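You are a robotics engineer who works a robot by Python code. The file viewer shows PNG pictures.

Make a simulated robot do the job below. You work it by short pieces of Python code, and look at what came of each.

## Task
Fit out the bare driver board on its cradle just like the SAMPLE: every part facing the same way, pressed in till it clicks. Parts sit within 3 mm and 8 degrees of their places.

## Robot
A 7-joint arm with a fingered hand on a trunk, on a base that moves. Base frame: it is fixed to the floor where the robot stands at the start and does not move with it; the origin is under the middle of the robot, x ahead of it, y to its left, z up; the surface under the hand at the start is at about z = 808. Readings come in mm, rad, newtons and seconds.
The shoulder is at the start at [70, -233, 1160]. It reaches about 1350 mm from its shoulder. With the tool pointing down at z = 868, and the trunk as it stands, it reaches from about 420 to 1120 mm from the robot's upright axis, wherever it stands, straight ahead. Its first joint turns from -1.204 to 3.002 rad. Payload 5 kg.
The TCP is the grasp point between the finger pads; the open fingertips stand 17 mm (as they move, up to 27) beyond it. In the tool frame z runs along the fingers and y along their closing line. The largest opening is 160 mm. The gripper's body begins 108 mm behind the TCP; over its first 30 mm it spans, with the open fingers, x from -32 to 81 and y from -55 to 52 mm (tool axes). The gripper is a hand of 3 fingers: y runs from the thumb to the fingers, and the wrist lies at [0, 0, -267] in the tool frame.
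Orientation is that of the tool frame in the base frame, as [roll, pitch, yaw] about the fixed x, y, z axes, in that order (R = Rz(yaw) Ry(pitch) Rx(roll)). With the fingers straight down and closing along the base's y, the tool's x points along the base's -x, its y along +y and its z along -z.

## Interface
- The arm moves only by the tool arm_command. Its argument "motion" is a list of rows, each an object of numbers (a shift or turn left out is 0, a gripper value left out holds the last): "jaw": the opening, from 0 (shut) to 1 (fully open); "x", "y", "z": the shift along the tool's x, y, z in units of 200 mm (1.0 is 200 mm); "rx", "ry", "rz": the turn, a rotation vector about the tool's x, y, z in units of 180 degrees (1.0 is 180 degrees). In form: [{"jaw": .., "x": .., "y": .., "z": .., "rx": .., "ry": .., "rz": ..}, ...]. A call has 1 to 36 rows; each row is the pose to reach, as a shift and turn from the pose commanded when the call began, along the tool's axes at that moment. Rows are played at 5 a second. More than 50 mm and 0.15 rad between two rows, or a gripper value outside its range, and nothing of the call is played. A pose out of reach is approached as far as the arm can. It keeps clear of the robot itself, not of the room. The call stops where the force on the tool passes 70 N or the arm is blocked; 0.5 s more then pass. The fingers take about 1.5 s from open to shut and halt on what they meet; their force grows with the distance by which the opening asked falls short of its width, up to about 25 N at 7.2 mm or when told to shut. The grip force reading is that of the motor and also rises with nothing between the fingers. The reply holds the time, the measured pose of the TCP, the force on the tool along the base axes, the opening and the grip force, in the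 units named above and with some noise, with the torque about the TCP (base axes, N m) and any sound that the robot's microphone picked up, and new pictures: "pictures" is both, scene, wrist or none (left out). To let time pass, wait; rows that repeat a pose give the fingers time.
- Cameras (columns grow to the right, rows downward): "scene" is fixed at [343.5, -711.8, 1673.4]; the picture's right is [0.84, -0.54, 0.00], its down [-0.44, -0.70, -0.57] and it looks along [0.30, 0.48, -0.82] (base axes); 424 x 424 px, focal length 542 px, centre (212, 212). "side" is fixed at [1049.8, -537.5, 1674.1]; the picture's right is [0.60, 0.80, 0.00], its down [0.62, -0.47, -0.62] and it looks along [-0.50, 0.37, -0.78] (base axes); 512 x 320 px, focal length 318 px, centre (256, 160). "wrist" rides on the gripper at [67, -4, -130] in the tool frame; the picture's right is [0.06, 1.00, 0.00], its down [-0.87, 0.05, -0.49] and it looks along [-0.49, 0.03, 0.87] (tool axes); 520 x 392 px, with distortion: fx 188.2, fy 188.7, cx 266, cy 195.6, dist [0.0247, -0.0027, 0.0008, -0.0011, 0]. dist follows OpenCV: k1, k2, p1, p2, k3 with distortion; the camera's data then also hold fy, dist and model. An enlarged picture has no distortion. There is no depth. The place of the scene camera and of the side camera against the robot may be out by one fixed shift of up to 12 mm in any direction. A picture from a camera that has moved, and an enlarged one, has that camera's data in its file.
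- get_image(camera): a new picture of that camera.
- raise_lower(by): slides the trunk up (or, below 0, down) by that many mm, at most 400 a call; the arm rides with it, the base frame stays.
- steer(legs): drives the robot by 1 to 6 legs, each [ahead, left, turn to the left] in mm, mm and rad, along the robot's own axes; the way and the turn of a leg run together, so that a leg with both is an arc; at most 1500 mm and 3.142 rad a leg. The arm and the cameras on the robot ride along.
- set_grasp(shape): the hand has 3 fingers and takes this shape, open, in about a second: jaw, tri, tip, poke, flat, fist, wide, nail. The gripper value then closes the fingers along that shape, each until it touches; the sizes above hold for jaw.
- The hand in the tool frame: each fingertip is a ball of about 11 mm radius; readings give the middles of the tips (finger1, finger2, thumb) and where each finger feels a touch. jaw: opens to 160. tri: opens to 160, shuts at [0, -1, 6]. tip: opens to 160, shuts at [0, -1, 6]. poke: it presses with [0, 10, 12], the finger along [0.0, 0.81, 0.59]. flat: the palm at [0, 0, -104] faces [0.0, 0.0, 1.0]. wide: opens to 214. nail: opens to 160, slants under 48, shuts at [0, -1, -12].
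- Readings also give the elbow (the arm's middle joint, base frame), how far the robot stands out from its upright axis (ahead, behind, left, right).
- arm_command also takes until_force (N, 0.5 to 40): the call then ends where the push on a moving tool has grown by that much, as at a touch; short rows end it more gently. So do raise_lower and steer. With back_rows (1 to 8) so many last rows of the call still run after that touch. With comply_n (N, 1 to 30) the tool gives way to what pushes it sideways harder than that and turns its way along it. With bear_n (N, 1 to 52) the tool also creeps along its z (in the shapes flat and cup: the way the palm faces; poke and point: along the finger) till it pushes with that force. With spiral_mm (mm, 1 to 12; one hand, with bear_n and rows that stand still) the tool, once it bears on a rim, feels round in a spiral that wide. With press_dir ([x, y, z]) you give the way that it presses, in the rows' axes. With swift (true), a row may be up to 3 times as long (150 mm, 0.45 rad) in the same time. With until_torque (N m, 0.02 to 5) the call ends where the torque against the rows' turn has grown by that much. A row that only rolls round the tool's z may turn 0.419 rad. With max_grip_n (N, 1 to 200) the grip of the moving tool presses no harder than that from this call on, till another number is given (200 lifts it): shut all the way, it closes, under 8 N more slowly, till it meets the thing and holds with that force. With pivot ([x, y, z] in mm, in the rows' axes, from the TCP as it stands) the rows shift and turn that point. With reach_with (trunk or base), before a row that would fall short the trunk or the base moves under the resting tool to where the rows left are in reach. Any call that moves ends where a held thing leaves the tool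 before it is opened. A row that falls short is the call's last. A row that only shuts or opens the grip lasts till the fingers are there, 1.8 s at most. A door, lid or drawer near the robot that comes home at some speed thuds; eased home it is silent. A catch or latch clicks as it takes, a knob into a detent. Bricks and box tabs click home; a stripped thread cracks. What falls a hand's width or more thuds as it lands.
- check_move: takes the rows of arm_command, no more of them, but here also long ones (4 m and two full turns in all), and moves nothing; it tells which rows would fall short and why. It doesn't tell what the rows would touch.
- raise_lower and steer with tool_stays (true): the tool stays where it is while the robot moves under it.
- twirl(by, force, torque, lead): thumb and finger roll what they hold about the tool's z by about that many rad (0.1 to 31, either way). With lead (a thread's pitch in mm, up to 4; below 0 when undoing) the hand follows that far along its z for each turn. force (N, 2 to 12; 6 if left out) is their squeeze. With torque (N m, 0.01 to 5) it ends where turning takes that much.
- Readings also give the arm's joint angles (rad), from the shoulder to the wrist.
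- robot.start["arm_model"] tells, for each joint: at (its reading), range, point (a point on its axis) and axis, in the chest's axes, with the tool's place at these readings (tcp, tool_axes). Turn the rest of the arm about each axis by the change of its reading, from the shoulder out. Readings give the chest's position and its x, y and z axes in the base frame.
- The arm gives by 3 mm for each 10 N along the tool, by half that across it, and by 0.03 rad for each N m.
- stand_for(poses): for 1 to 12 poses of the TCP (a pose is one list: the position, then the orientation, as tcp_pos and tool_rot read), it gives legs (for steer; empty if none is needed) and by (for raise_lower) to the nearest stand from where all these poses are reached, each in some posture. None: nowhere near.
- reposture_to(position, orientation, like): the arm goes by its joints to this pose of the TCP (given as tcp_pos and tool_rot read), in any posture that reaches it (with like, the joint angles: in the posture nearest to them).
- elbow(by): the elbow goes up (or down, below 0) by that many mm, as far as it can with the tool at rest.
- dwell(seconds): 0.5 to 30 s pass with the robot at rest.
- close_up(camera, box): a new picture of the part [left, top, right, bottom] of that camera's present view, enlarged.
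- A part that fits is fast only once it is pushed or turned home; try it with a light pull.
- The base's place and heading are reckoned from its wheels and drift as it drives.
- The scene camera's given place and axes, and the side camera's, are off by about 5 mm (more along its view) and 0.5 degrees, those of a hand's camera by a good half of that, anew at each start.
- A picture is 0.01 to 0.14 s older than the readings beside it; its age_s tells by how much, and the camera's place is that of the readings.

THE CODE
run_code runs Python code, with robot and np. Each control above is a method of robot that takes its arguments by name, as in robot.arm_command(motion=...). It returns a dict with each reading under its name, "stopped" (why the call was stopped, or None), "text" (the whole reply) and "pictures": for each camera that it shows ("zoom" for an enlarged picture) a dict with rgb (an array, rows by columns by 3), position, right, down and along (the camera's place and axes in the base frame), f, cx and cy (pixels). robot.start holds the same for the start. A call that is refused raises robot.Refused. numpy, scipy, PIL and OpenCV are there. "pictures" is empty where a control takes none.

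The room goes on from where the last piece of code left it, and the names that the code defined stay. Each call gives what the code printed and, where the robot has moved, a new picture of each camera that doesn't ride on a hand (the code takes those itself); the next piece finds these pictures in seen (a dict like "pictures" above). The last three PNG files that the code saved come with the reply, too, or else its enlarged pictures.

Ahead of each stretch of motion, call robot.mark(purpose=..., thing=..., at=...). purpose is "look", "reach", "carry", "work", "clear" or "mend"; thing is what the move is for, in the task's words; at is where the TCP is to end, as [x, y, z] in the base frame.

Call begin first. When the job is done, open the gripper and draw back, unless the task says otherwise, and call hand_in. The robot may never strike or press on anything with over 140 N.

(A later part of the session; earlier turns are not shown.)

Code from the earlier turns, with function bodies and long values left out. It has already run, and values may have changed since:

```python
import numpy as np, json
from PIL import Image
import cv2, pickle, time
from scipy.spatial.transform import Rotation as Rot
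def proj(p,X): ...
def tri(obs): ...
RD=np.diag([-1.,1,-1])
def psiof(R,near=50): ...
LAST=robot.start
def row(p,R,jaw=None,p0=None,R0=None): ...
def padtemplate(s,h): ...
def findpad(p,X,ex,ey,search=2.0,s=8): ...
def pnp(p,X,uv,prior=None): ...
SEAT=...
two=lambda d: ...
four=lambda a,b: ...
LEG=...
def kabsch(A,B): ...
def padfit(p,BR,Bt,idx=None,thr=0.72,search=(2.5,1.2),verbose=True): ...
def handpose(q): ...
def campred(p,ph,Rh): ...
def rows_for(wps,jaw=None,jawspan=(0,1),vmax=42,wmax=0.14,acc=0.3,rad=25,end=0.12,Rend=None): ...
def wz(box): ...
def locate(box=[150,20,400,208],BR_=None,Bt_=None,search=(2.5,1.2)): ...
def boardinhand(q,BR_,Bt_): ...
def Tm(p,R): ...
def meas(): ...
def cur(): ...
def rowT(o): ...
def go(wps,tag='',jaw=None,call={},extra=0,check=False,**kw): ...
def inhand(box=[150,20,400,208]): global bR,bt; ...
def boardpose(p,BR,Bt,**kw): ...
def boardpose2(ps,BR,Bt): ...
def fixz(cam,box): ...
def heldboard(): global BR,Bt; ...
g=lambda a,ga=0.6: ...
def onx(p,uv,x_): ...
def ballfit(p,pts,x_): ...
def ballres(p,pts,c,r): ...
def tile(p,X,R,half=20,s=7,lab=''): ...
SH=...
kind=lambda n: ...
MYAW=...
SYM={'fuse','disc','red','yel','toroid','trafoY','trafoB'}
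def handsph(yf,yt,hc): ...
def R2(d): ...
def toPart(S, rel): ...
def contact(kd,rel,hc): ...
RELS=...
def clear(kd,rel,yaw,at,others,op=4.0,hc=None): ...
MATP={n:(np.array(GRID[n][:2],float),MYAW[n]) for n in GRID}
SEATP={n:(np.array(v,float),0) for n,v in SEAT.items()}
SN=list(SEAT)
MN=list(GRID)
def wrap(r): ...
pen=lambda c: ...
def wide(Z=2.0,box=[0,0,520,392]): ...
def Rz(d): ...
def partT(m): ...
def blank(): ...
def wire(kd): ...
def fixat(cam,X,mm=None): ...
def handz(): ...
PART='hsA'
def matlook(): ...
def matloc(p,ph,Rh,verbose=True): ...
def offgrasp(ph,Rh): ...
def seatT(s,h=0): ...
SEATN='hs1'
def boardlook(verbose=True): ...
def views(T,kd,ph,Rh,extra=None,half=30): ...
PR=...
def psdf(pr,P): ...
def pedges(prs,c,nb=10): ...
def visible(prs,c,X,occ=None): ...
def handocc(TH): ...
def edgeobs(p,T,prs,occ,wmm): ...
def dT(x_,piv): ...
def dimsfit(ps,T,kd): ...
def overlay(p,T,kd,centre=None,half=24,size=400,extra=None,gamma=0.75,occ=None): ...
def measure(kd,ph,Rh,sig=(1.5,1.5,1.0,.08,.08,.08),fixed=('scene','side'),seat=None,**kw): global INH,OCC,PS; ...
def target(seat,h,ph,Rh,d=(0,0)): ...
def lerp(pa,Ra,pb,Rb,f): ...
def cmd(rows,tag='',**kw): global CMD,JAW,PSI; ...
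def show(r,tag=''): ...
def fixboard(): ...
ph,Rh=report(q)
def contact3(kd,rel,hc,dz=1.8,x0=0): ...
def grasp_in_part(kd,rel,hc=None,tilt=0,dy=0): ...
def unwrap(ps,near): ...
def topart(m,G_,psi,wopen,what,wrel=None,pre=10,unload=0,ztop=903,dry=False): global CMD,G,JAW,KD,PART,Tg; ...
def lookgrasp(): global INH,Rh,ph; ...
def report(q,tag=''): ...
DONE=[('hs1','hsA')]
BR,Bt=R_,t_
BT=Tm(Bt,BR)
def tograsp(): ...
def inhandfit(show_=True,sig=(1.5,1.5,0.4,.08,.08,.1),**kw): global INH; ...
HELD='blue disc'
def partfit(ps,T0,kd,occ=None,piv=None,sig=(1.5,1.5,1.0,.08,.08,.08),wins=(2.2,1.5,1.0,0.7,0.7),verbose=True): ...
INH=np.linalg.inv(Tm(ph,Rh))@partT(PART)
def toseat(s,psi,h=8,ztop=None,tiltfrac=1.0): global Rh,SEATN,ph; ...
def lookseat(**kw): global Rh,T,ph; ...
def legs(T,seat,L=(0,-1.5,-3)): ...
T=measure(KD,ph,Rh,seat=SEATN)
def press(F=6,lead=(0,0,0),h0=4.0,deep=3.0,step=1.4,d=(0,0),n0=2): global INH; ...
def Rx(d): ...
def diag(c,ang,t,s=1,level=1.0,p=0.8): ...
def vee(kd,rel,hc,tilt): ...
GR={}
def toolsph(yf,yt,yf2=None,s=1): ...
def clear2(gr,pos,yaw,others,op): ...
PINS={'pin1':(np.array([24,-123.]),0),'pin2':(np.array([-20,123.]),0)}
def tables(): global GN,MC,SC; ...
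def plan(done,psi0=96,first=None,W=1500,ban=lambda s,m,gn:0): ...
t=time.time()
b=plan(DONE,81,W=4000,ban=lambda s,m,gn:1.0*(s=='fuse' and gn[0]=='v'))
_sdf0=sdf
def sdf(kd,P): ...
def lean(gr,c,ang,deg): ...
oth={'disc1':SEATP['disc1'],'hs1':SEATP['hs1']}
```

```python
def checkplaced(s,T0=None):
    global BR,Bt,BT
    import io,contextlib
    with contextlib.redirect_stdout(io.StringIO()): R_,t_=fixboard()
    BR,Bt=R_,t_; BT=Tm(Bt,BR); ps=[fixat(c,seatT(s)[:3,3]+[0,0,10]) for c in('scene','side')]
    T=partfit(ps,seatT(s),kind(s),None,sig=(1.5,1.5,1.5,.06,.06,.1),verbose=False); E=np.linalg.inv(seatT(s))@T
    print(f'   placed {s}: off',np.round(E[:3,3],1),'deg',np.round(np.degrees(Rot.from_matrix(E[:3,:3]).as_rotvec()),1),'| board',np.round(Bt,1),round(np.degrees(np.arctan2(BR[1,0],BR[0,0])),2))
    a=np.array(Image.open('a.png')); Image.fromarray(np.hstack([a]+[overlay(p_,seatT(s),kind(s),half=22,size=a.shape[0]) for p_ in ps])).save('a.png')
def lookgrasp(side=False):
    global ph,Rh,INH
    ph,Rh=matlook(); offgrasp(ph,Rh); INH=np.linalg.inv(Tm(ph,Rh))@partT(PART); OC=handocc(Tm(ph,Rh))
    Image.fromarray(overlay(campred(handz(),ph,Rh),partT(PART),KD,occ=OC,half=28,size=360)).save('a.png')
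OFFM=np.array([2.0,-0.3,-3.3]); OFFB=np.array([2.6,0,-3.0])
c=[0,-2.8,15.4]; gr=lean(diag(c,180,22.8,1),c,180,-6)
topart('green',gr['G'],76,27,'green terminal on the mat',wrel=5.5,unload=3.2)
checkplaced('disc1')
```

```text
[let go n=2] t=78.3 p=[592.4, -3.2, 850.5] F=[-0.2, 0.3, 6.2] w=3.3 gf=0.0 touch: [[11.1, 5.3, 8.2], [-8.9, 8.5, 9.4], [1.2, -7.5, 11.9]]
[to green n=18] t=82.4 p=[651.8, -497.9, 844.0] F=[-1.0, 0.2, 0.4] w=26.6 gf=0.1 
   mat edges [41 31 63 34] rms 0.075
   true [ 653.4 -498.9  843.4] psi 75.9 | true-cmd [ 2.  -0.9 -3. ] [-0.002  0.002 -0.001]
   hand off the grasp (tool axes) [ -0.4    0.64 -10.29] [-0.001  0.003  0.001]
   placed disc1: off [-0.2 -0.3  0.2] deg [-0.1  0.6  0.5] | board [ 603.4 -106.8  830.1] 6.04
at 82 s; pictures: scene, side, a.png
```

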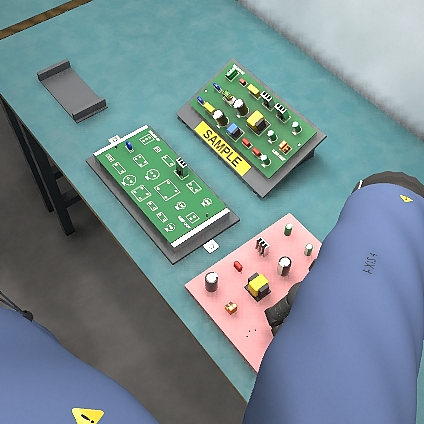

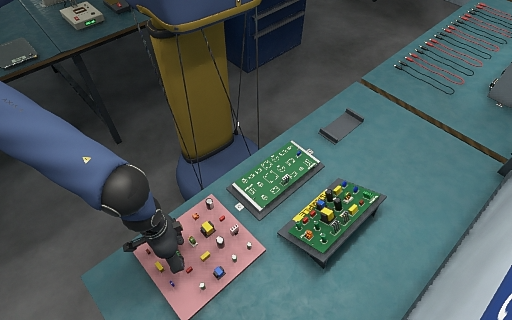

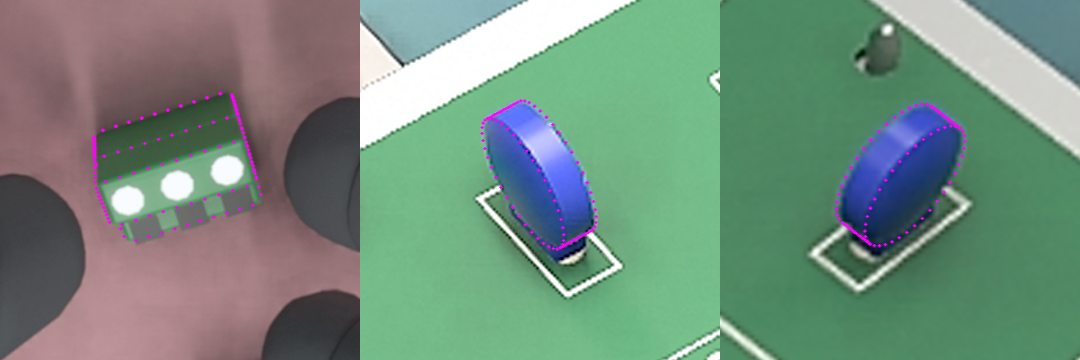

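```python
def sink(dz=0):
    tp,tR=tograsp(); p0,R0=cur(); tp=tp+[0,0,dz]
    rows=[row(np.r_[lerp(p0,R0,tp,tR,f)[0][:2],p0[2]+(tp[2]-p0[2])*g_],lerp(p0,R0,tp,tR,f)[1]) for f,g_ in ((0.7,0.4),(1,0.8),(1,1))]
    cmd(rows,'sink',until_force=6); lookgrasp()
def grip(F,what,jaw=0.0,fix=0.55,lift=(2.5,7,14,20),dz=0):
    global HELD,INH
    HELD=what; tp,tR=tograsp(); tp=tp+[0,0,dz]; p0,R0=cur(); e=R0.T@(tp-p0); INH=np.linalg.inv(Tm(ph,Rh))@partT(PART)
    if abs(e[0])>fix or abs(e[1])>2*fix or abs(e[2])>1.5*fix:
        r=cmd([row(tp,R0),row(tp,R0,jaw)],'close*',max_grip_n=F); p_,R_=matlook(); offgrasp(p_,R_); INH=np.linalg.inv(Tm(p_,R_))@partT(PART)
    else: r=cmd([row(p0,R0,jaw)],'close',max_grip_n=F)
    a1=inhandfit(sig=(1.0,1.0,0.2,.05,.05,.1)); p0,R0=cur(); ims=[a1]
    if lift:
        robot.mark(purpose='carry',thing=HELD,at=[float(v) for v in p0+[0,0,lift[-1]]])
        r=cmd([row(p0+[0,0,d],R0) for d in lift],'lift'); ims.append(inhandfit(sig=(1.0,1.0,0.3,.1,.1,.1)))
    Image.fromarray(np.hstack(ims)).save('a.png'); print('   tips',r['fingertips'])
sink(); grip(8,'green terminal')
```

```text
[sink n=3] t=83.2 p=[653.5, -498.0, 835.6] F=[0.5, -1.1, 2.8] w=26.5 gf=0.1 touch: [-, -, [6.2, -27.3, 19.6]]
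   mat edges [40 33 59 33] rms 0.065
   true [ 653.3 -497.4  834. ] psi 75.9 | true-cmd [ 2.  -0.1 -2.1] [ 0.002  0.002 -0.002]
   hand off the grasp (tool axes) [-0.88  0.35 -0.77] [-0.001 -0.004  0.001]
[close* n=2] t=84.5 p=[653.1, -498.6, 834.5] F=[-0.2, 0.3, 3.4] w=13.3 gf=5.0 touch: [[12.0, 11.1, 6.8], -, [6.6, -20.9, 15.9]]
   mat edges [35 33 59 32] rms 0.08
   true [ 654.1 -497.8  832.9] psi 75.9 | true-cmd [ 2.7  0.3 -2.4] [ 0.002 -0.003 -0.002]
   hand off the grasp (tool axes) [-0.52 -0.6   0.24] [ 0.004 -0.006  0.   ]
   fit [94] med 0.08 shift [0.06 0.16 0.  ] turn [-0.5 -0.7  1. ]
[lift n=4] t=85.7 p=[653.6, -498.9, 853.6] F=[-1.0, -0.1, 0.5] w=12.4 gf=8.0 touch: [[12.1, 11.9, 6.5], -, [3.8, -8.4, 5.4]]
   fit [78] med 0.09 shift [-0.63  0.64  0.  ] turn [ 0.6 -0.1  2.7]
   tips [[15.1, 19.8, 6.7], [-15.3, 4.9, 4.3], [0.6, -17.4, 4.7]]
at 86 s; pictures: scene, side, a.png
```

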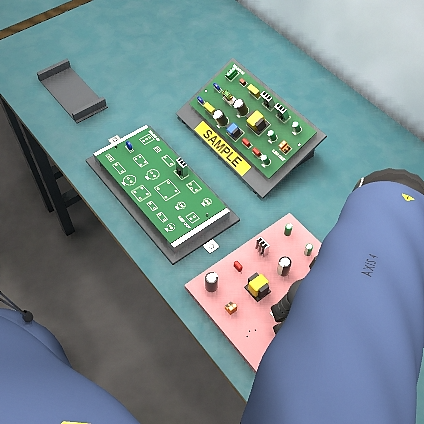

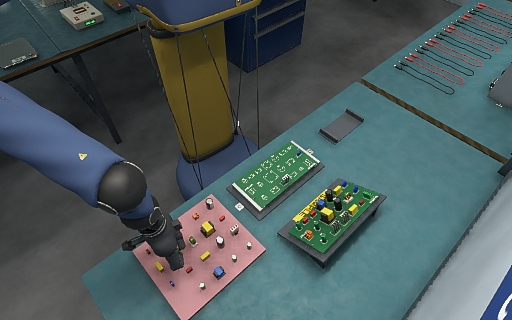

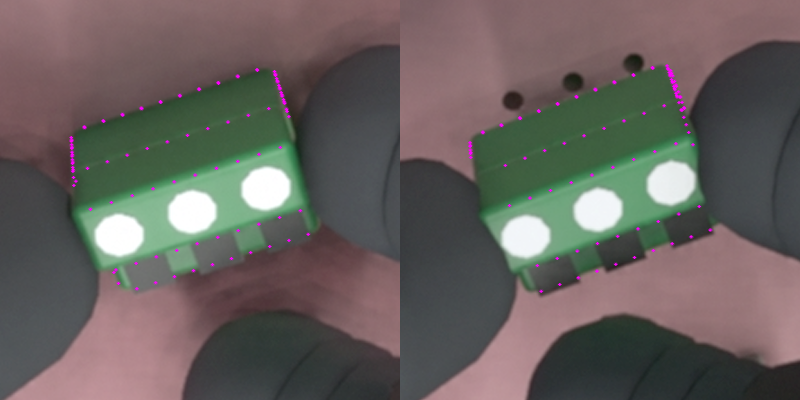

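```python
toseat('green',76)
```

```text
[carry n=18] t=90.3 p=[636.4, 2.1, 860.4] F=[-1.1, -0.8, -0.3] w=11.9 gf=7.8 touch: [[11.8, 11.7, 6.1], -, [3.4, -8.8, 4.4]]
   true [638.3   4.  858.5] psi 72.4 | true-cmd [ 2.6 -0.7 -3.4] [ 0.007 -0.002  0.003]
   fit [104, 57, 79] med 0.2 shift [-0.07 -0.26 -0.02] turn [1.3 1.7 0.6]
   part off its seat [-0.46 -0.55  7.55] deg [1.7 1.6 0.8]
   ball heights over the part base [15.3 18.4 15.4]
at 90 s; pictures: scene, side, a.png
```

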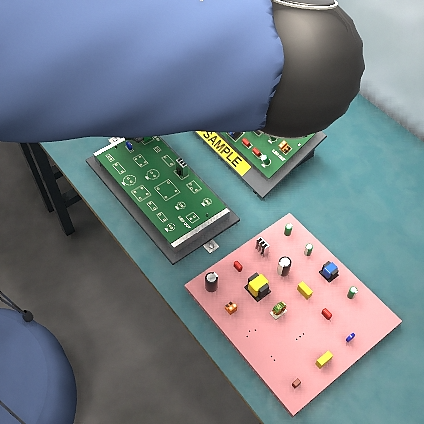

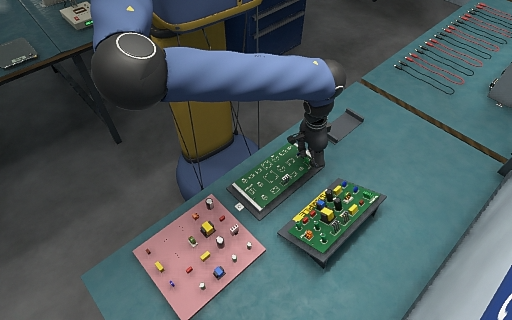

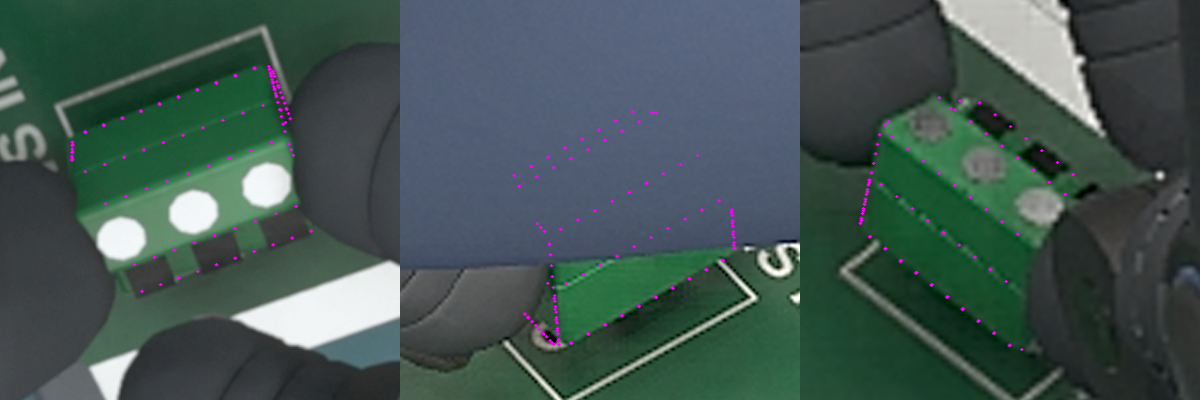

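```python
r=press(F=8,deep=4.4)
```

```text
[press n=8] t=92.1 p=[635.7, 4.1, 857.0] F=[0.3, 0.3, -0.5] w=11.3 gf=7.2 touch: [[11.0, 10.9, 5.7], -, [4.0, -9.7, 3.9]] | stopped in row 7: the force on the tool changed by as much as was asked; th
   true [638.    4.5 854. ] psi 71.4 | true-cmd [ 2.5 -1.2 -3. ] [ 0.002 -0.     0.001]
   fit [74, 61, 63] med 0.23 shift [ 0.53  0.83 -2.61] turn [-8.8  2.   1.2]
   part off its seat [-0.16 -1.73  0.55] deg [-9.   2.1  1.1]
   ball heights over the part base [16.3 24.  19.2]
at 92 s; pictures: scene, side, a.png
```

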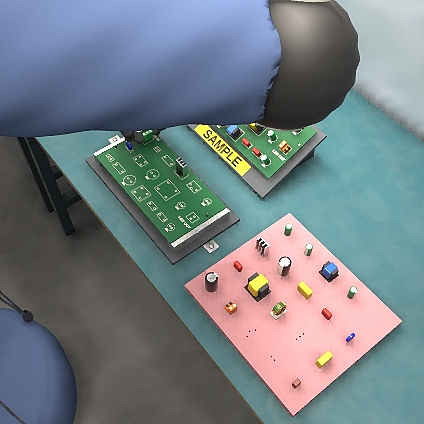

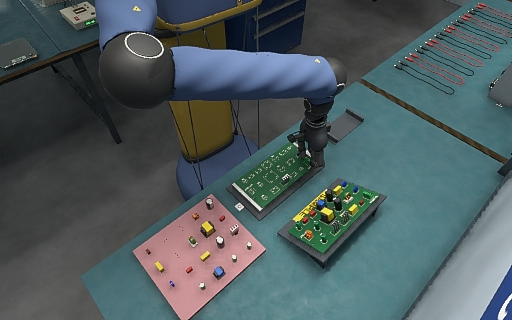

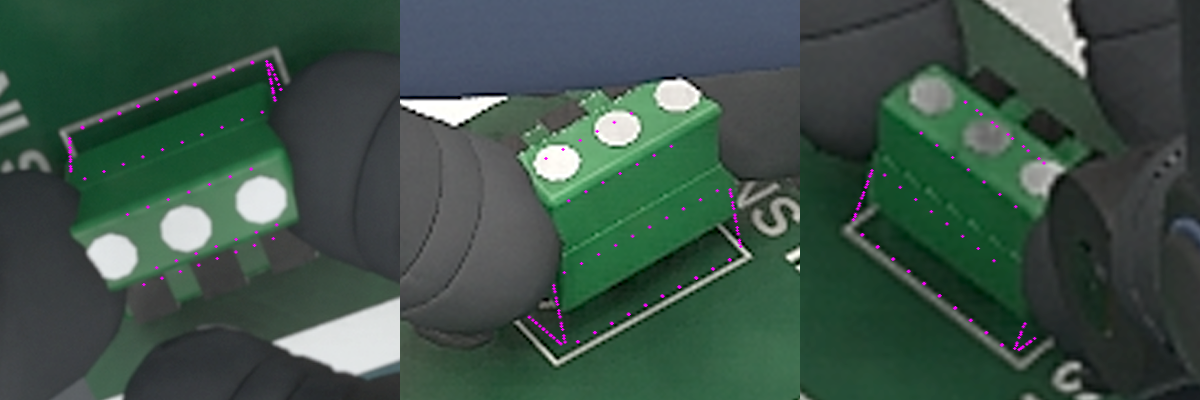

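```python
def ovinv(p,T,kd,uv,half=21,size=400):
    X=T[:3,3]+T[:3,:3]@[0,0,max(s[-1] for s in SH[kd])/2]; u=proj(p,X); h=p['f']*half/((X-p['position'])@p['along']); return u+(np.array(uv,float)-size/2)*h/(size/2)
sw=[[(112,256),(186,228),(261,200)],[(277,95),(217,128),(156,162)],[None,(186,135),(131,95)]]
Sx=[]
for i in range(3):
    X,e=tri([(PS[j],ovinv(PS[j],T,'green',sw[j][i])) for j in range(3) if sw[j][i]]); Sx.append(X); print(np.round((np.linalg.inv(seatT('green'))@np.r_[X,1])[:3],1),np.abs(e).max())
m_=(np.linalg.inv(seatT('green'))@np.r_[Sx[1],1])[:3]
T0=seatT('green')@Tm(m_-[0,-4,18.2],np.eye(3)); T=partfit(PS,T0,'green',OCC,wins=(1.2,1.0,0.7,0.7)); E=np.linalg.inv(seatT('green'))@T; print(E[:3,3],np.degrees(Rot.from_matrix(E[:3,:3]).as_rotvec()))
INH=np.linalg.inv(Tm(ph,Rh))@T
Image.fromarray(np.hstack([overlay(p_,T,KD,occ=OCC,half=19,size=480,gamma=0.55) for p_ in PS])).save('a.png')
```

```text
[ 7.9 -5.8 25.1] 0.5
[ 0.3 -6.  25.3] 0.5
[-7.2 -5.9 25. ] 0.6
   fit [80, 83, 70] med 0.12 shift [0.25 0.21 0.05] turn [3.3 0.2 0.9]
[ 0.52767572 -1.0119417   7.13378476] [3.25129642 0.21391876 0.86096526]
at 92 s; pictures: a.png
```

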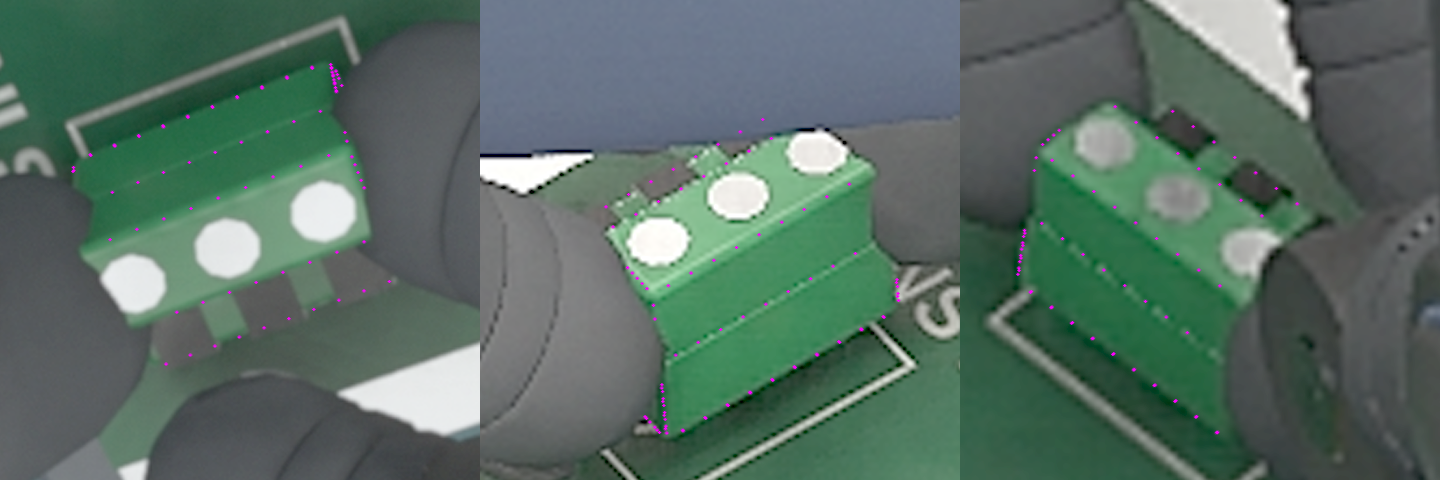

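```python
ex=np.vstack([legs(T,'green',(0,-2,-4,-6)),legs(seatT('green'),'green',(0,))])
c_=(seatT('green')@[-7.6,0,2,1])[:3]; c2=(seatT('green')@[0,0,2,1])[:3]
Image.fromarray(np.vstack([np.hstack([overlay(PS[1],T,KD,centre=c_,half=8,size=400,occ=OCC,extra=e_,gamma=0.45),overlay(PS[2],T,KD,centre=c2,half=14,size=400,occ=OCC,extra=e_,gamma=0.4),overlay(PS[0],T,KD,centre=c2,half=16,size=400,occ=OCC,extra=e_,gamma=0.4)]) for e_ in (None,ex)])).save('a.png')
print(LAST['text'])
```

```text
time_s: 92.1
tcp_pos: [635.7, 4.1, 857.0]
tool_rot: [3.09, 0.085, -1.899]
ft_force: [0.3, 0.3, -0.5]
wrist_torque: [0.01, -0.02, 0.0]
grip_width: 11.3
finger_force: 7.2
shape: tip
fingertips: [[14.7, 17.3, 5.9], [-15.3, 4.9, 4.3], [0.1, -16.4, 3.6]]
touch: [[11.0, 10.9, 5.7], -, [4.0, -9.7, 3.9]]
joint angles: [1.426, 0.412, -1.901, 1.848, -1.138, -0.201, 0.154]
elbow: [590.5, -426.0, 1363.5]
joints allow a turn about the tool's z of: [2.967, -3.316]
trunk travel left (down, up): [-843.0, 97.0]
robot x, y, heading: [0.8, 0.3, -0.003]
stands out: [729.0, 280.0, 280.0, 515.0]
chest position: [7.4, -4.2, 1451.2]
chest axes: [[1.0, 0.0001, -0.005], [0.0, 1.0, 0.0027], [0.005, -0.0027, 1.0]]
stopped in row 7: the force on the tool changed by as much as was asked; the commanded pose now lies on the row's line, as far along as the tool got
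at 92 s; pictures: a.png
```

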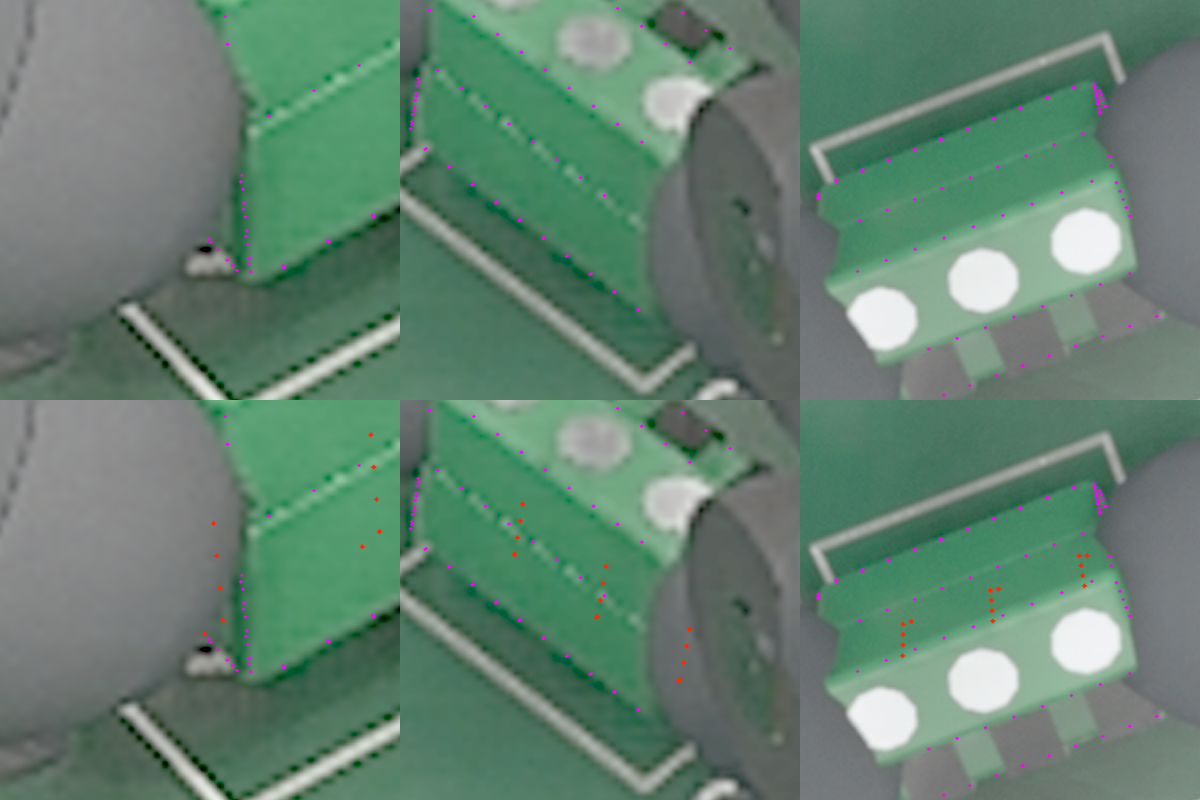

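```python
def lookseat(sig=(0.7,0.7,0.5,.04,.04,.05),wins=(1.4,1.0,0.7,0.7),**kw):
    global ph,Rh,T,TIP
    ph,Rh=boardlook(False); T=measure(KD,ph,Rh,seat=SEATN,sig=sig,wins=wins,**kw); E=np.linalg.inv(seatT(SEATN))@T
    L=np.array([[a,b,-7.] for a,b in LEG[SEATN]]); TIP=(L@E[:3,:3].T+E[:3,3])-L*[1,1,0]
    ft=np.array(LAST['fingertips']); print('   leg tips off',np.round(TIP[:,:2],2).tolist(),'| balls over base',np.round((ft@np.linalg.inv(INH)[:3,:3].T+np.linalg.inv(INH)[:3,3])[:,2],1))
def align(h=8.7,up=0,purpose='carry',d=(0,0)):
    tp,tR=target(SEATN,h,ph,Rh,d); p0,R0=cur(); robot.mark(purpose=purpose,thing=HELD,at=[float(v) for v in tp])
    rows=([row(p0+[0,0,up],R0)] if up else [])+[row(*lerp(p0+[0,0,up],R0,tp,tR,f)) for f in (0.6,1)]
    cmd(rows,'align'); lookseat()
align(8.7,up=1.8,purpose='mend')
```

```text
[align n=3] t=93.7 p=[635.1, 7.4, 858.1] F=[0.0, 0.9, -0.6] w=10.8 gf=7.8 touch: [[12.4, 11.8, 4.8], -, [4.4, -9.9, 4.3]]
   true [637.5   6.9 856.4] psi 70.4 | true-cmd [ 2.7 -0.7 -2. ] [ 0.001 -0.002  0.001]
   fit [80, 82, 69] med 0.15 shift [-0.02  0.11 -0.35] turn [-0.   0.4  0.3]
   part off its seat [0.22 0.59 9.45] deg [-0.1  0.3  0.3]
   leg tips off [[0.19, 0.62], [0.19, 0.58], [0.19, 0.54]] | balls over base [10.9 13.4 13.1]
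at 94 s; pictures: scene, side, a.png
```

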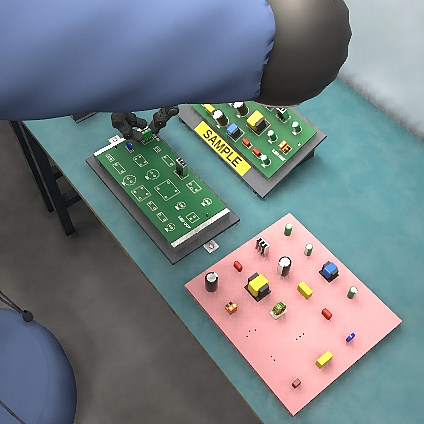

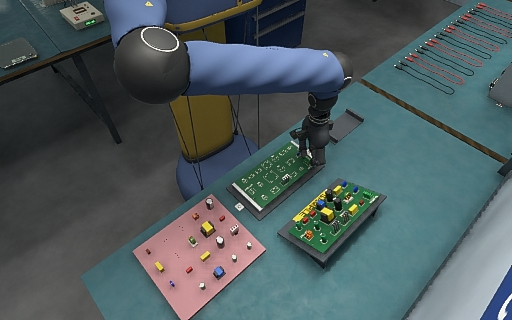

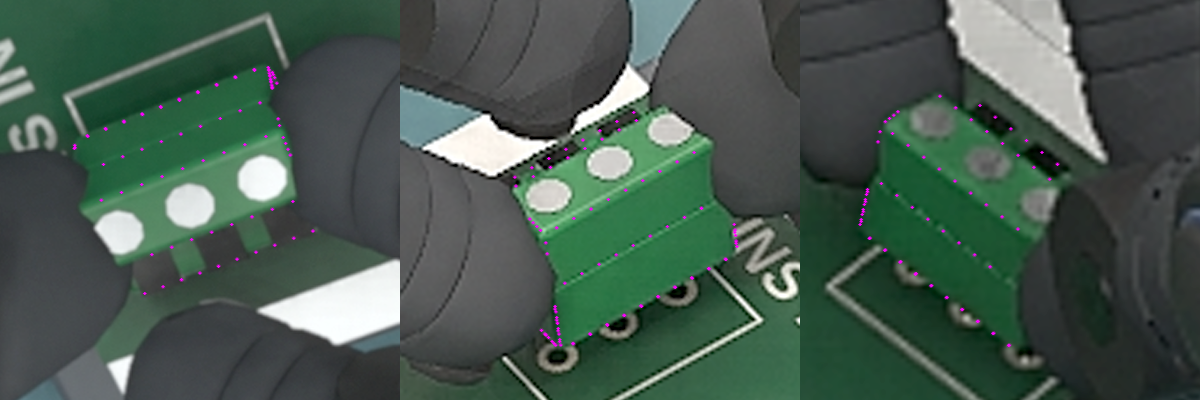

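```python
def step(h,F=2.0,gain=1.0,n=2,purpose='work'):
    tp,tR=target(SEATN,h,ph,Rh); p0,R0=cur(); tp[:2]=p0[:2]+gain*(tp-p0)[:2]; robot.mark(purpose=purpose,thing=HELD,at=[float(v) for v in tp])
    rows=[]
    for i in range(n):
        pp,RR=lerp(p0,R0,tp,tR,min(1,(i+1)/max(1,n-1)) if n>1 else 1); pp[2]=p0[2]+(tp[2]-p0[2])*(i+1)/n; rows.append(row(pp,RR))
    r=cmd(rows,'step',until_force=F); lookseat(); return r
r=step(7.8)
```

```text
[step n=2] t=94.4 p=[634.6, 6.4, 856.5] F=[0.8, -1.2, 0.5] w=10.8 gf=8.0 touch: [[12.2, 11.1, 5.7], -, [2.7, -9.7, 4.5]]
   true [636.5   7.  854.3] psi 69.9 | true-cmd [ 1.8  0.1 -2.4] [ 0.005 -0.001 -0.003]
   fit [81, 81, 70] med 0.15 shift [ 0.24 -0.05  0.01] turn [-0.8 -0.2 -0.4]
   part off its seat [-0.52  0.71  7.35] deg [-0.5 -0.2 -0.6]
   leg tips off [[-0.5, 0.56], [-0.5, 0.64], [-0.5, 0.73]] | balls over base [11.  13.7 13. ]
at 94 s; pictures: scene, side, a.png
```

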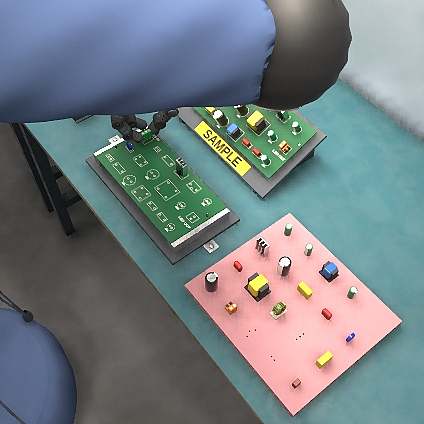

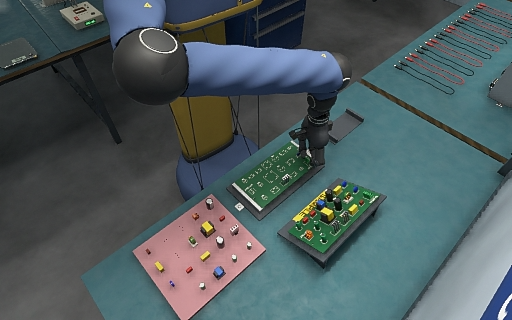

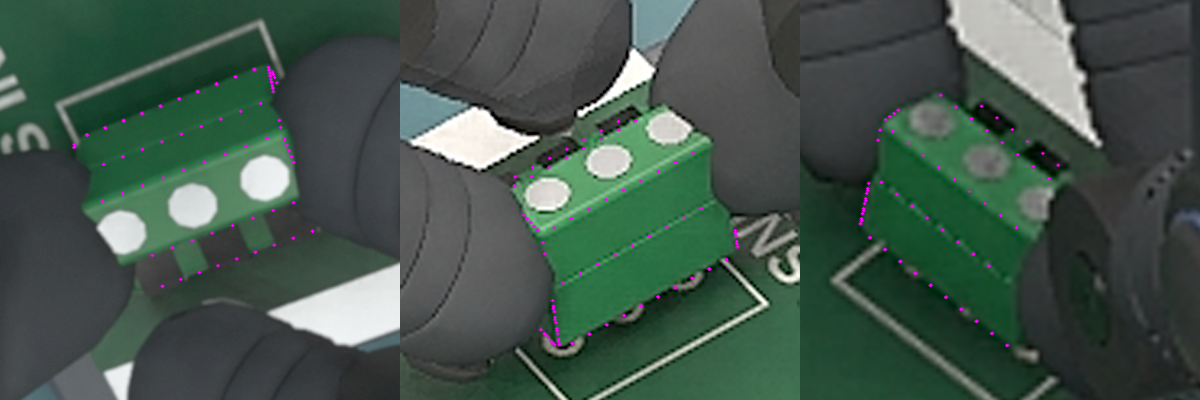

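```python
def feel(h,F=2.0,gain=1.0,dz=1.0,lat=True):
    tp,tR=target(SEATN,h,ph,Rh); p0,R0=cur(); tp[:2]=p0[:2]+gain*(tp-p0)[:2]; robot.mark(purpose='work',thing=HELD,at=[float(v) for v in tp])
    n=max(1,int(np.ceil((p0[2]-tp[2])/dz))); rows=([row(np.r_[tp[:2],p0[2]],tR)] if lat else [])+[row(np.r_[tp[:2],p0[2]+(tp[2]-p0[2])*(i+1)/n],tR) for i in range(n)]
    r=cmd(rows,'feel',until_force=F); lookseat(); return r
r=feel(5.0)
```

```text
[feel n=4] t=95.3 p=[637.5, 4.9, 854.2] F=[0.6, 0.4, -0.7] w=10.8 gf=8.5 touch: [[12.1, 11.0, 5.0], -, [4.8, -10.2, 3.8]]
   true [637.9   5.9 852.9] psi 70.7 | true-cmd [ 2.6 -0.3 -1.5] [-0.001 -0.003  0.   ]
   fit [81, 85, 70] med 0.12 shift [-0.2  -0.22 -0.01] turn [ 1.8  0.3 -0.1]
   part off its seat [ 0.53 -0.39  5.94] deg [1.4 0.2 0.1]
   leg tips off [[0.5, -0.19], [0.5, -0.21], [0.5, -0.23]] | balls over base [10.9 13.1 13.2]
at 95 s; pictures: scene, side, a.png
```

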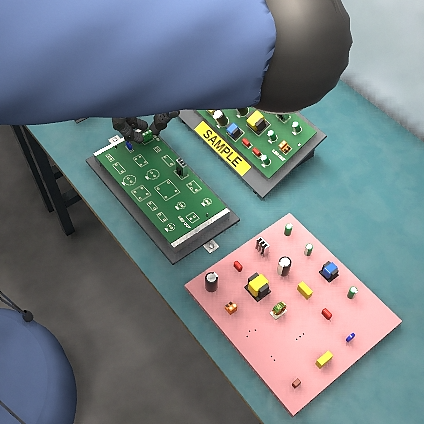

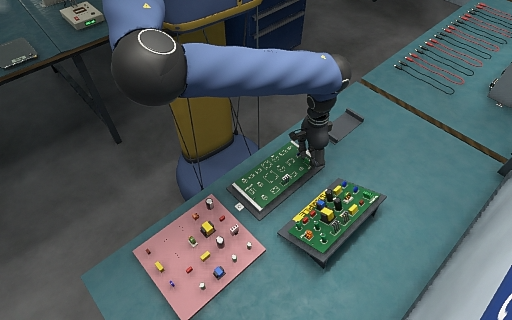

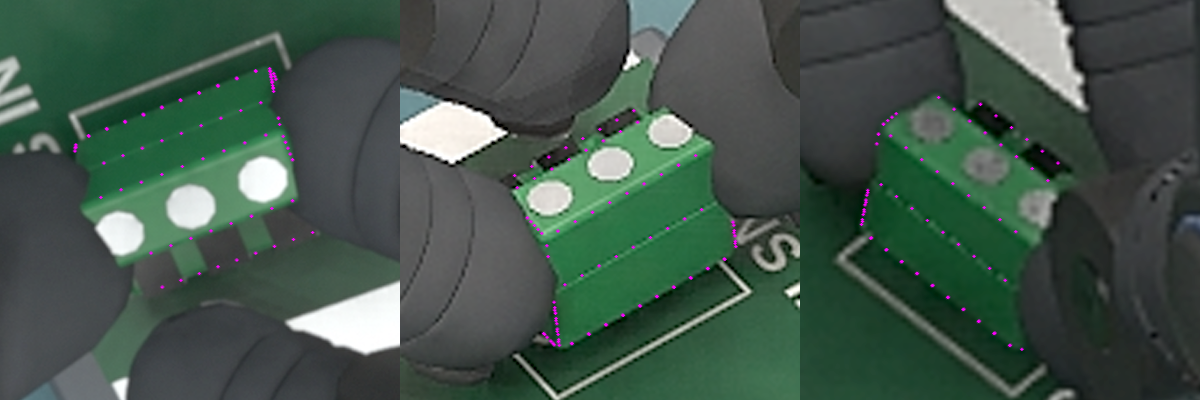

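```python
r=feel(2.2,gain=0.4,lat=False)
```

```text
[feel n=4] t=96.3 p=[634.5, 6.4, 850.6] F=[0.5, -0.3, 0.3] w=10.8 gf=8.0 touch: [[12.5, 12.8, 5.5], -, [3.7, -10.8, 6.0]]
   true [636.8   6.6 848.6] psi 70.8 | true-cmd [ 1.8  0.2 -1.9] [ 0.001 -0.001  0.005]
   fit [84, 86, 69] med 0.11 shift [ 0.21  0.05 -0.07] turn [ 0.  -0.4  0.3]
   part off its seat [-0.14  0.15  1.69] deg [ 0.1 -0.3  0.5]
   leg tips off [[-0.11, 0.23], [-0.11, 0.16], [-0.11, 0.09]] | balls over base [11.1 13.1 13.1]
at 96 s; pictures: scene, side, a.png
```

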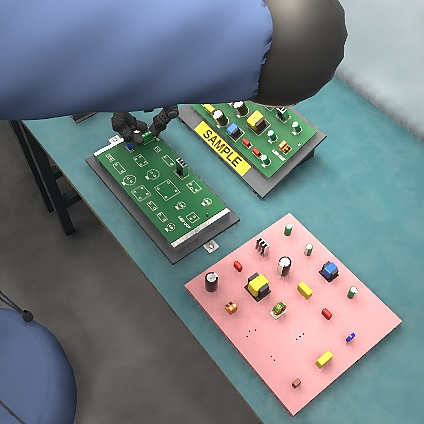

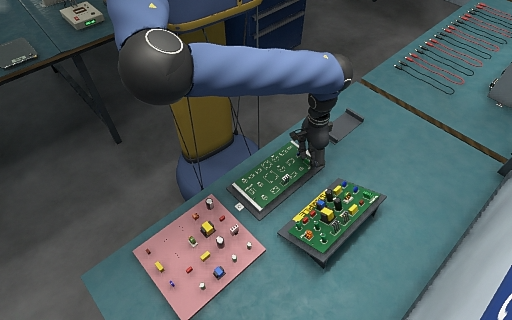

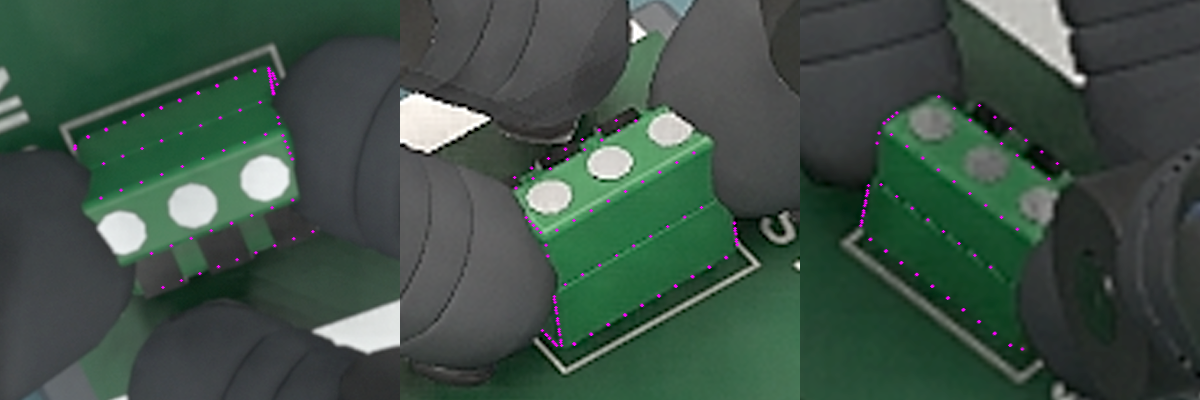

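```python
def push(depth,F,n=None,roll=0):
    p0,R0=cur(); Tc=Tm(p0,R0); n=n or int(np.ceil(depth/1.3)); rows=[]; robot.mark(purpose='work',thing=HELD,at=[float(v) for v in p0-[0,0,depth]])
    for i in range(n):
        f=(i+1)/n; Tn=Tm([0,0,-depth*f],np.eye(3))@Tc@dT(np.r_[0,0,0,np.radians(roll*f),0,0],np.array([0,0,12.])); rows.append(row(Tn[:3,3],Tn[:3,:3]))
    r=cmd(rows,'push',until_force=F); lookseat(); return r
r=push(5.5,13,roll=-1.5)
```

```text
[push n=5] t=98.0 p=[636.0, 5.6, 851.2] F=[0.5, -0.3, 2.3] w=11.1 gf=8.0 touch: [[11.8, 11.0, 5.4], -, [4.5, -13.4, 8.1]] | stopped in row 5: the force on the tool changed by as much as was asked; th
   true [637.6   6.7 848.4] psi 70.8 | true-cmd [ 2.7  0.3 -2.7] [-0.007 -0.005  0.003]
   fit [78, 83, 66] med 0.12 shift [-0.34  0.16  0.18] turn [ 0.3 -1.1  0.1]
   part off its seat [0.35 0.39 1.71] deg [ 0.4 -0.5  0.6]
   leg tips off [[0.41, 0.52], [0.41, 0.44], [0.41, 0.37]] | balls over base [11.2 12.7 12.6]
at 98 s; pictures: scene, side, a.png
```

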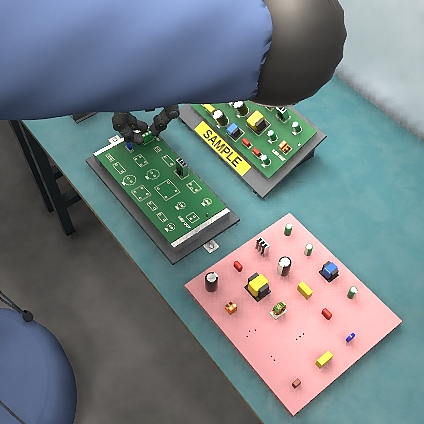

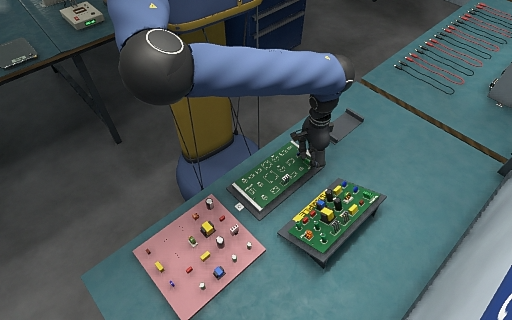

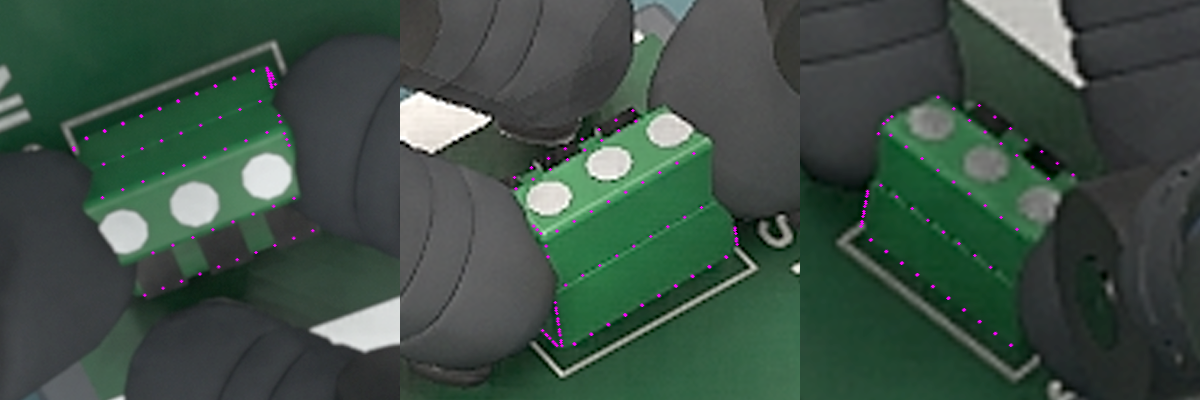

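```python
p0,R0=cur(); robot.mark(purpose='mend',thing=HELD,at=[float(v) for v in p0+[0,0,3.2]])
r=cmd([row(p0+[0.3,0,1.3],R0),row(p0+[0.3,0,1.3],R0,22.5/160),row(p0+[0.3,0,3.4],R0)],'loosen'); print(r['fingertips'])
ph,Rh=boardlook(False); INH=np.linalg.inv(Tm(ph,Rh))@seatT('green',1.0); lookseat(sig=(1,1,1,.06,.06,.05),wins=(1.6,1.2,0.9,0.7))
```

```text
[loosen n=3] t=99.7 p=[636.3, 5.7, 854.9] F=[-0.7, -0.4, -0.7] w=23.7 gf=0.1 heard: pop
[[15.3, 22.6, 6.3], [-15.1, 18.9, 4.8], [0.2, -22.4, 4.5]]
   true [638.2   6.  851.4] psi 70.7 | true-cmd [ 2.9 -0.5 -3.1] [-0.005 -0.003  0.002]
   true [638.2   6.  851.4] psi 70.7 | true-cmd [ 2.9 -0.5 -3.1] [-0.005 -0.003  0.002]
   fit [151, 138, 129] med 0.2 shift [-0.49 -0.07 -0.84] turn [-3.5  0.5 -2.5]
   part off its seat [-0.63 -0.84  0.19] deg [-3.5  0.5 -2.5]
   leg tips off [[-0.71, -1.6], [-0.71, -1.27], [-0.7, -0.94]] | balls over base [15.2 18.9 16.1]
at 100 s; pictures: scene, side, a.png
```

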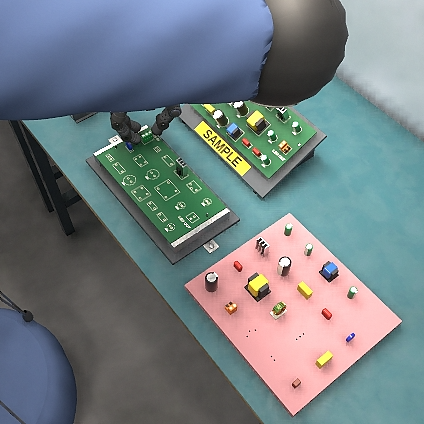

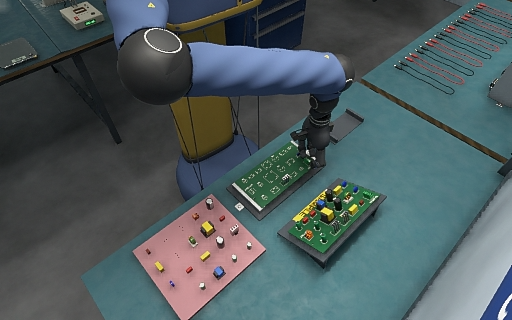

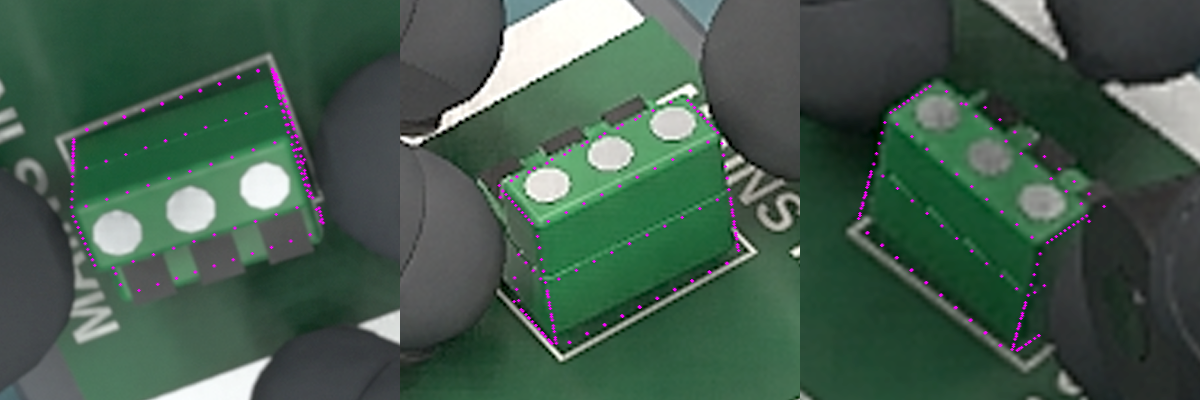

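```python
print(LAST['text'].split('\n')[-1])
def fitplaced(s,T0=None,cams=('scene','side'),sig=(1.5,1.5,1.5,.1,.1,.1),wins=(2.2,1.5,1,0.7,0.7),wrist=False):
    ps=[fixat(c,seatT(s)[:3,3]+[0,0,10]) for c in cams]; OC=handocc(Tm(ph,Rh))
    if wrist:
        u=proj(campred(dict(f=188.2,cx=266,cy=195.6),ph,Rh),seatT(s)[:3,3]+[0,0,10]); ps.append(campred(wz([u[0]-45,u[1]-34,u[0]+45,u[1]+34]),ph,Rh))
    T=partfit(ps,seatT(s) if T0 is None else T0,kind(s),OC,sig=sig,wins=wins); E=np.linalg.inv(seatT(s))@T
    print(f'   {s}: off',np.round(E[:3,3],1),'deg',np.round(np.degrees(Rot.from_matrix(E[:3,:3]).as_rotvec()),1)); return T,ps,OC
R_,t_=fixboard()
Td,ps,OC=fitplaced('disc1',wrist=True)
sw=[[(117,232),(191,209),(265,186)],[(273,123),(210,154),(147,184)],[(241,201),(189,158),(136,112)]]
for i in range(3):
    X,e=tri([(PS[j],ovinv(PS[j],T,'green',sw[j][i])) for j in range(3)]); print(np.round((np.linalg.inv(seatT('green'))@np.r_[X,1])[:3],1),np.abs(e).max())
Image.fromarray(np.hstack([overlay(p_,seatT('disc1'),'disc',half=20,size=440,gamma=0.6) for p_ in ps])).save('a.png')
```

```text
heard: pop
pads 39 rms 0.04 [-6.600e-02 -8.130e-02  3.666e-01 -2.000e-04  0.000e+00 -0.000e+00]
pads 39 rms 0.03 [ 1.237e-01 -1.760e-02  2.503e-01 -2.000e-04  1.000e-04 -1.000e-04]
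board [ 603.38 -106.69  830.09] 6.04 [-0.0014  0.0017  1.    ] rms 0.04
   fit [75, 52, 49] med 0.18 shift [-0.15 -0.15 -0.14] turn [-0.1 -0.2 -0. ]
   disc1: off [-0.1 -0.2 -0.1] deg [-0.1 -0.2 -0. ]
[ 7.  -4.6 19.8] 0.6
[-0.6 -4.1 19.5] 0.4
[-8.2 -3.7 19.9] 0.4
at 100 s; pictures: a.png
```

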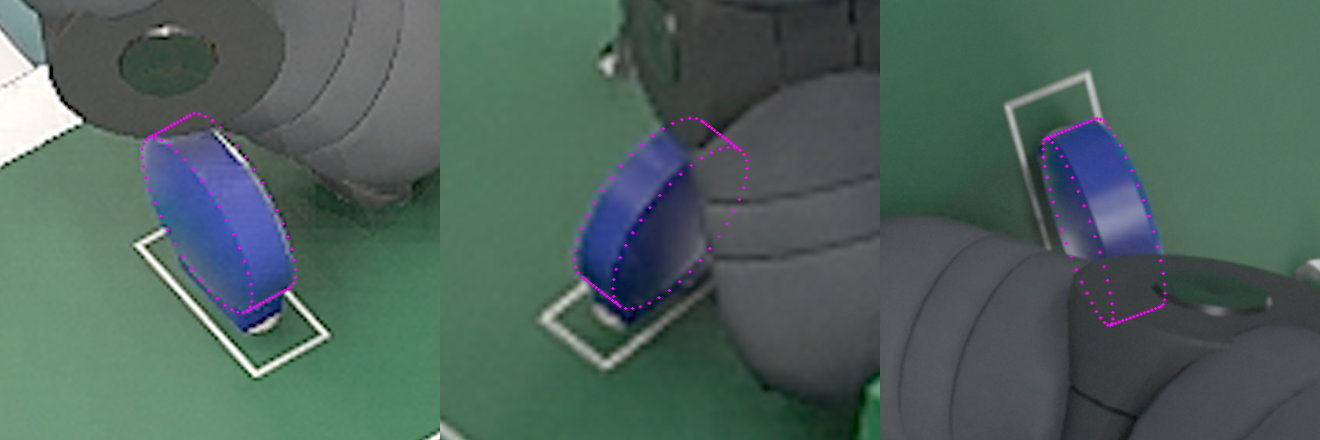

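```python
def handS(TH,ft):
    S=toolsph(0,0); out=[]
    for sel,f in ((S[:,0]>8,ft[0]),(S[:,0]<-8,ft[1]),(np.abs(S[:,0])<=8,ft[2])):
        s=S[sel].copy(); s[:,1]+=f[1]; out.append(np.c_[s[:,:3]@TH[:3,:3].T+TH[:3,3],s[:,3]])
    return out
def gap(TH,ft,s):
    Ti=np.linalg.inv(seatT(s)); return [round(float((sdf(kind(s),S[:,:3]@Ti[:3,:3].T+Ti[:3,3])-S[:,3]).min()),1) for S in handS(TH,ft)]
for dz,y1 in [(0,22.6),(-2.2,22.6),(-3,18.5),(-4,18.5)]:
    print(dz,y1,gap(Tm(ph+[0,0,dz],Rh),[[15,y1,6],[-15,18.9,5],[0,-22,4]],'disc1'))
blank()
```

```text
0 22.6 [0.8, 25.0, 52.2]
-2.2 22.6 [-0.4, 23.9, 52.2]
-3 18.5 [1.3, 23.5, 52.2]
-4 18.5 [0.7, 23.0, 52.2]
at 100 s; pictures: z.png
```

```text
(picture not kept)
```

```python
p0,R0=cur(); tp=p0+BR@[-0.6,-0.3,1.0]; robot.mark(purpose='mend',thing=HELD,at=[float(v) for v in tp])
r=cmd([row(tp,R0),row(tp,R0,0.0)],'regrip',max_grip_n=14)
ph,Rh=boardlook(False); INH=np.linalg.inv(Tm(ph,Rh))@seatT('green',1.6); lookseat(sig=(0.7,0.7,0.3,.04,.04,.05),wins=(1.0,0.8,0.7,0.6))
```

```text
[regrip n=2] t=100.9 p=[636.7, 3.6, 853.2] F=[-1.1, -0.4, 0.8] w=14.8 gf=0.6 touch: [[9.9, 12.3, 5.3], -, [5.5, -9.8, 5.1]]
   true [638.2   5.1 852.4] psi 70.7 | true-cmd [ 3.5 -1.  -3.1] [-0.005 -0.003  0.002]
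   true [638.2   5.1 852.4] psi 70.7 | true-cmd [ 3.5 -1.  -3.1] [-0.005 -0.003  0.002]
   fit [124, 122, 88] med 0.15 shift [0.25 0.04 0.45] turn [2.1 0.1 0.3]
   part off its seat [0.23 0.51 2.06] deg [2.1 0.1 0.3]
   leg tips off [[0.22, 0.81], [0.22, 0.76], [0.22, 0.72]] | balls over base [14.7 14.2 14.2]
at 101 s; pictures: scene, side, a.png
```

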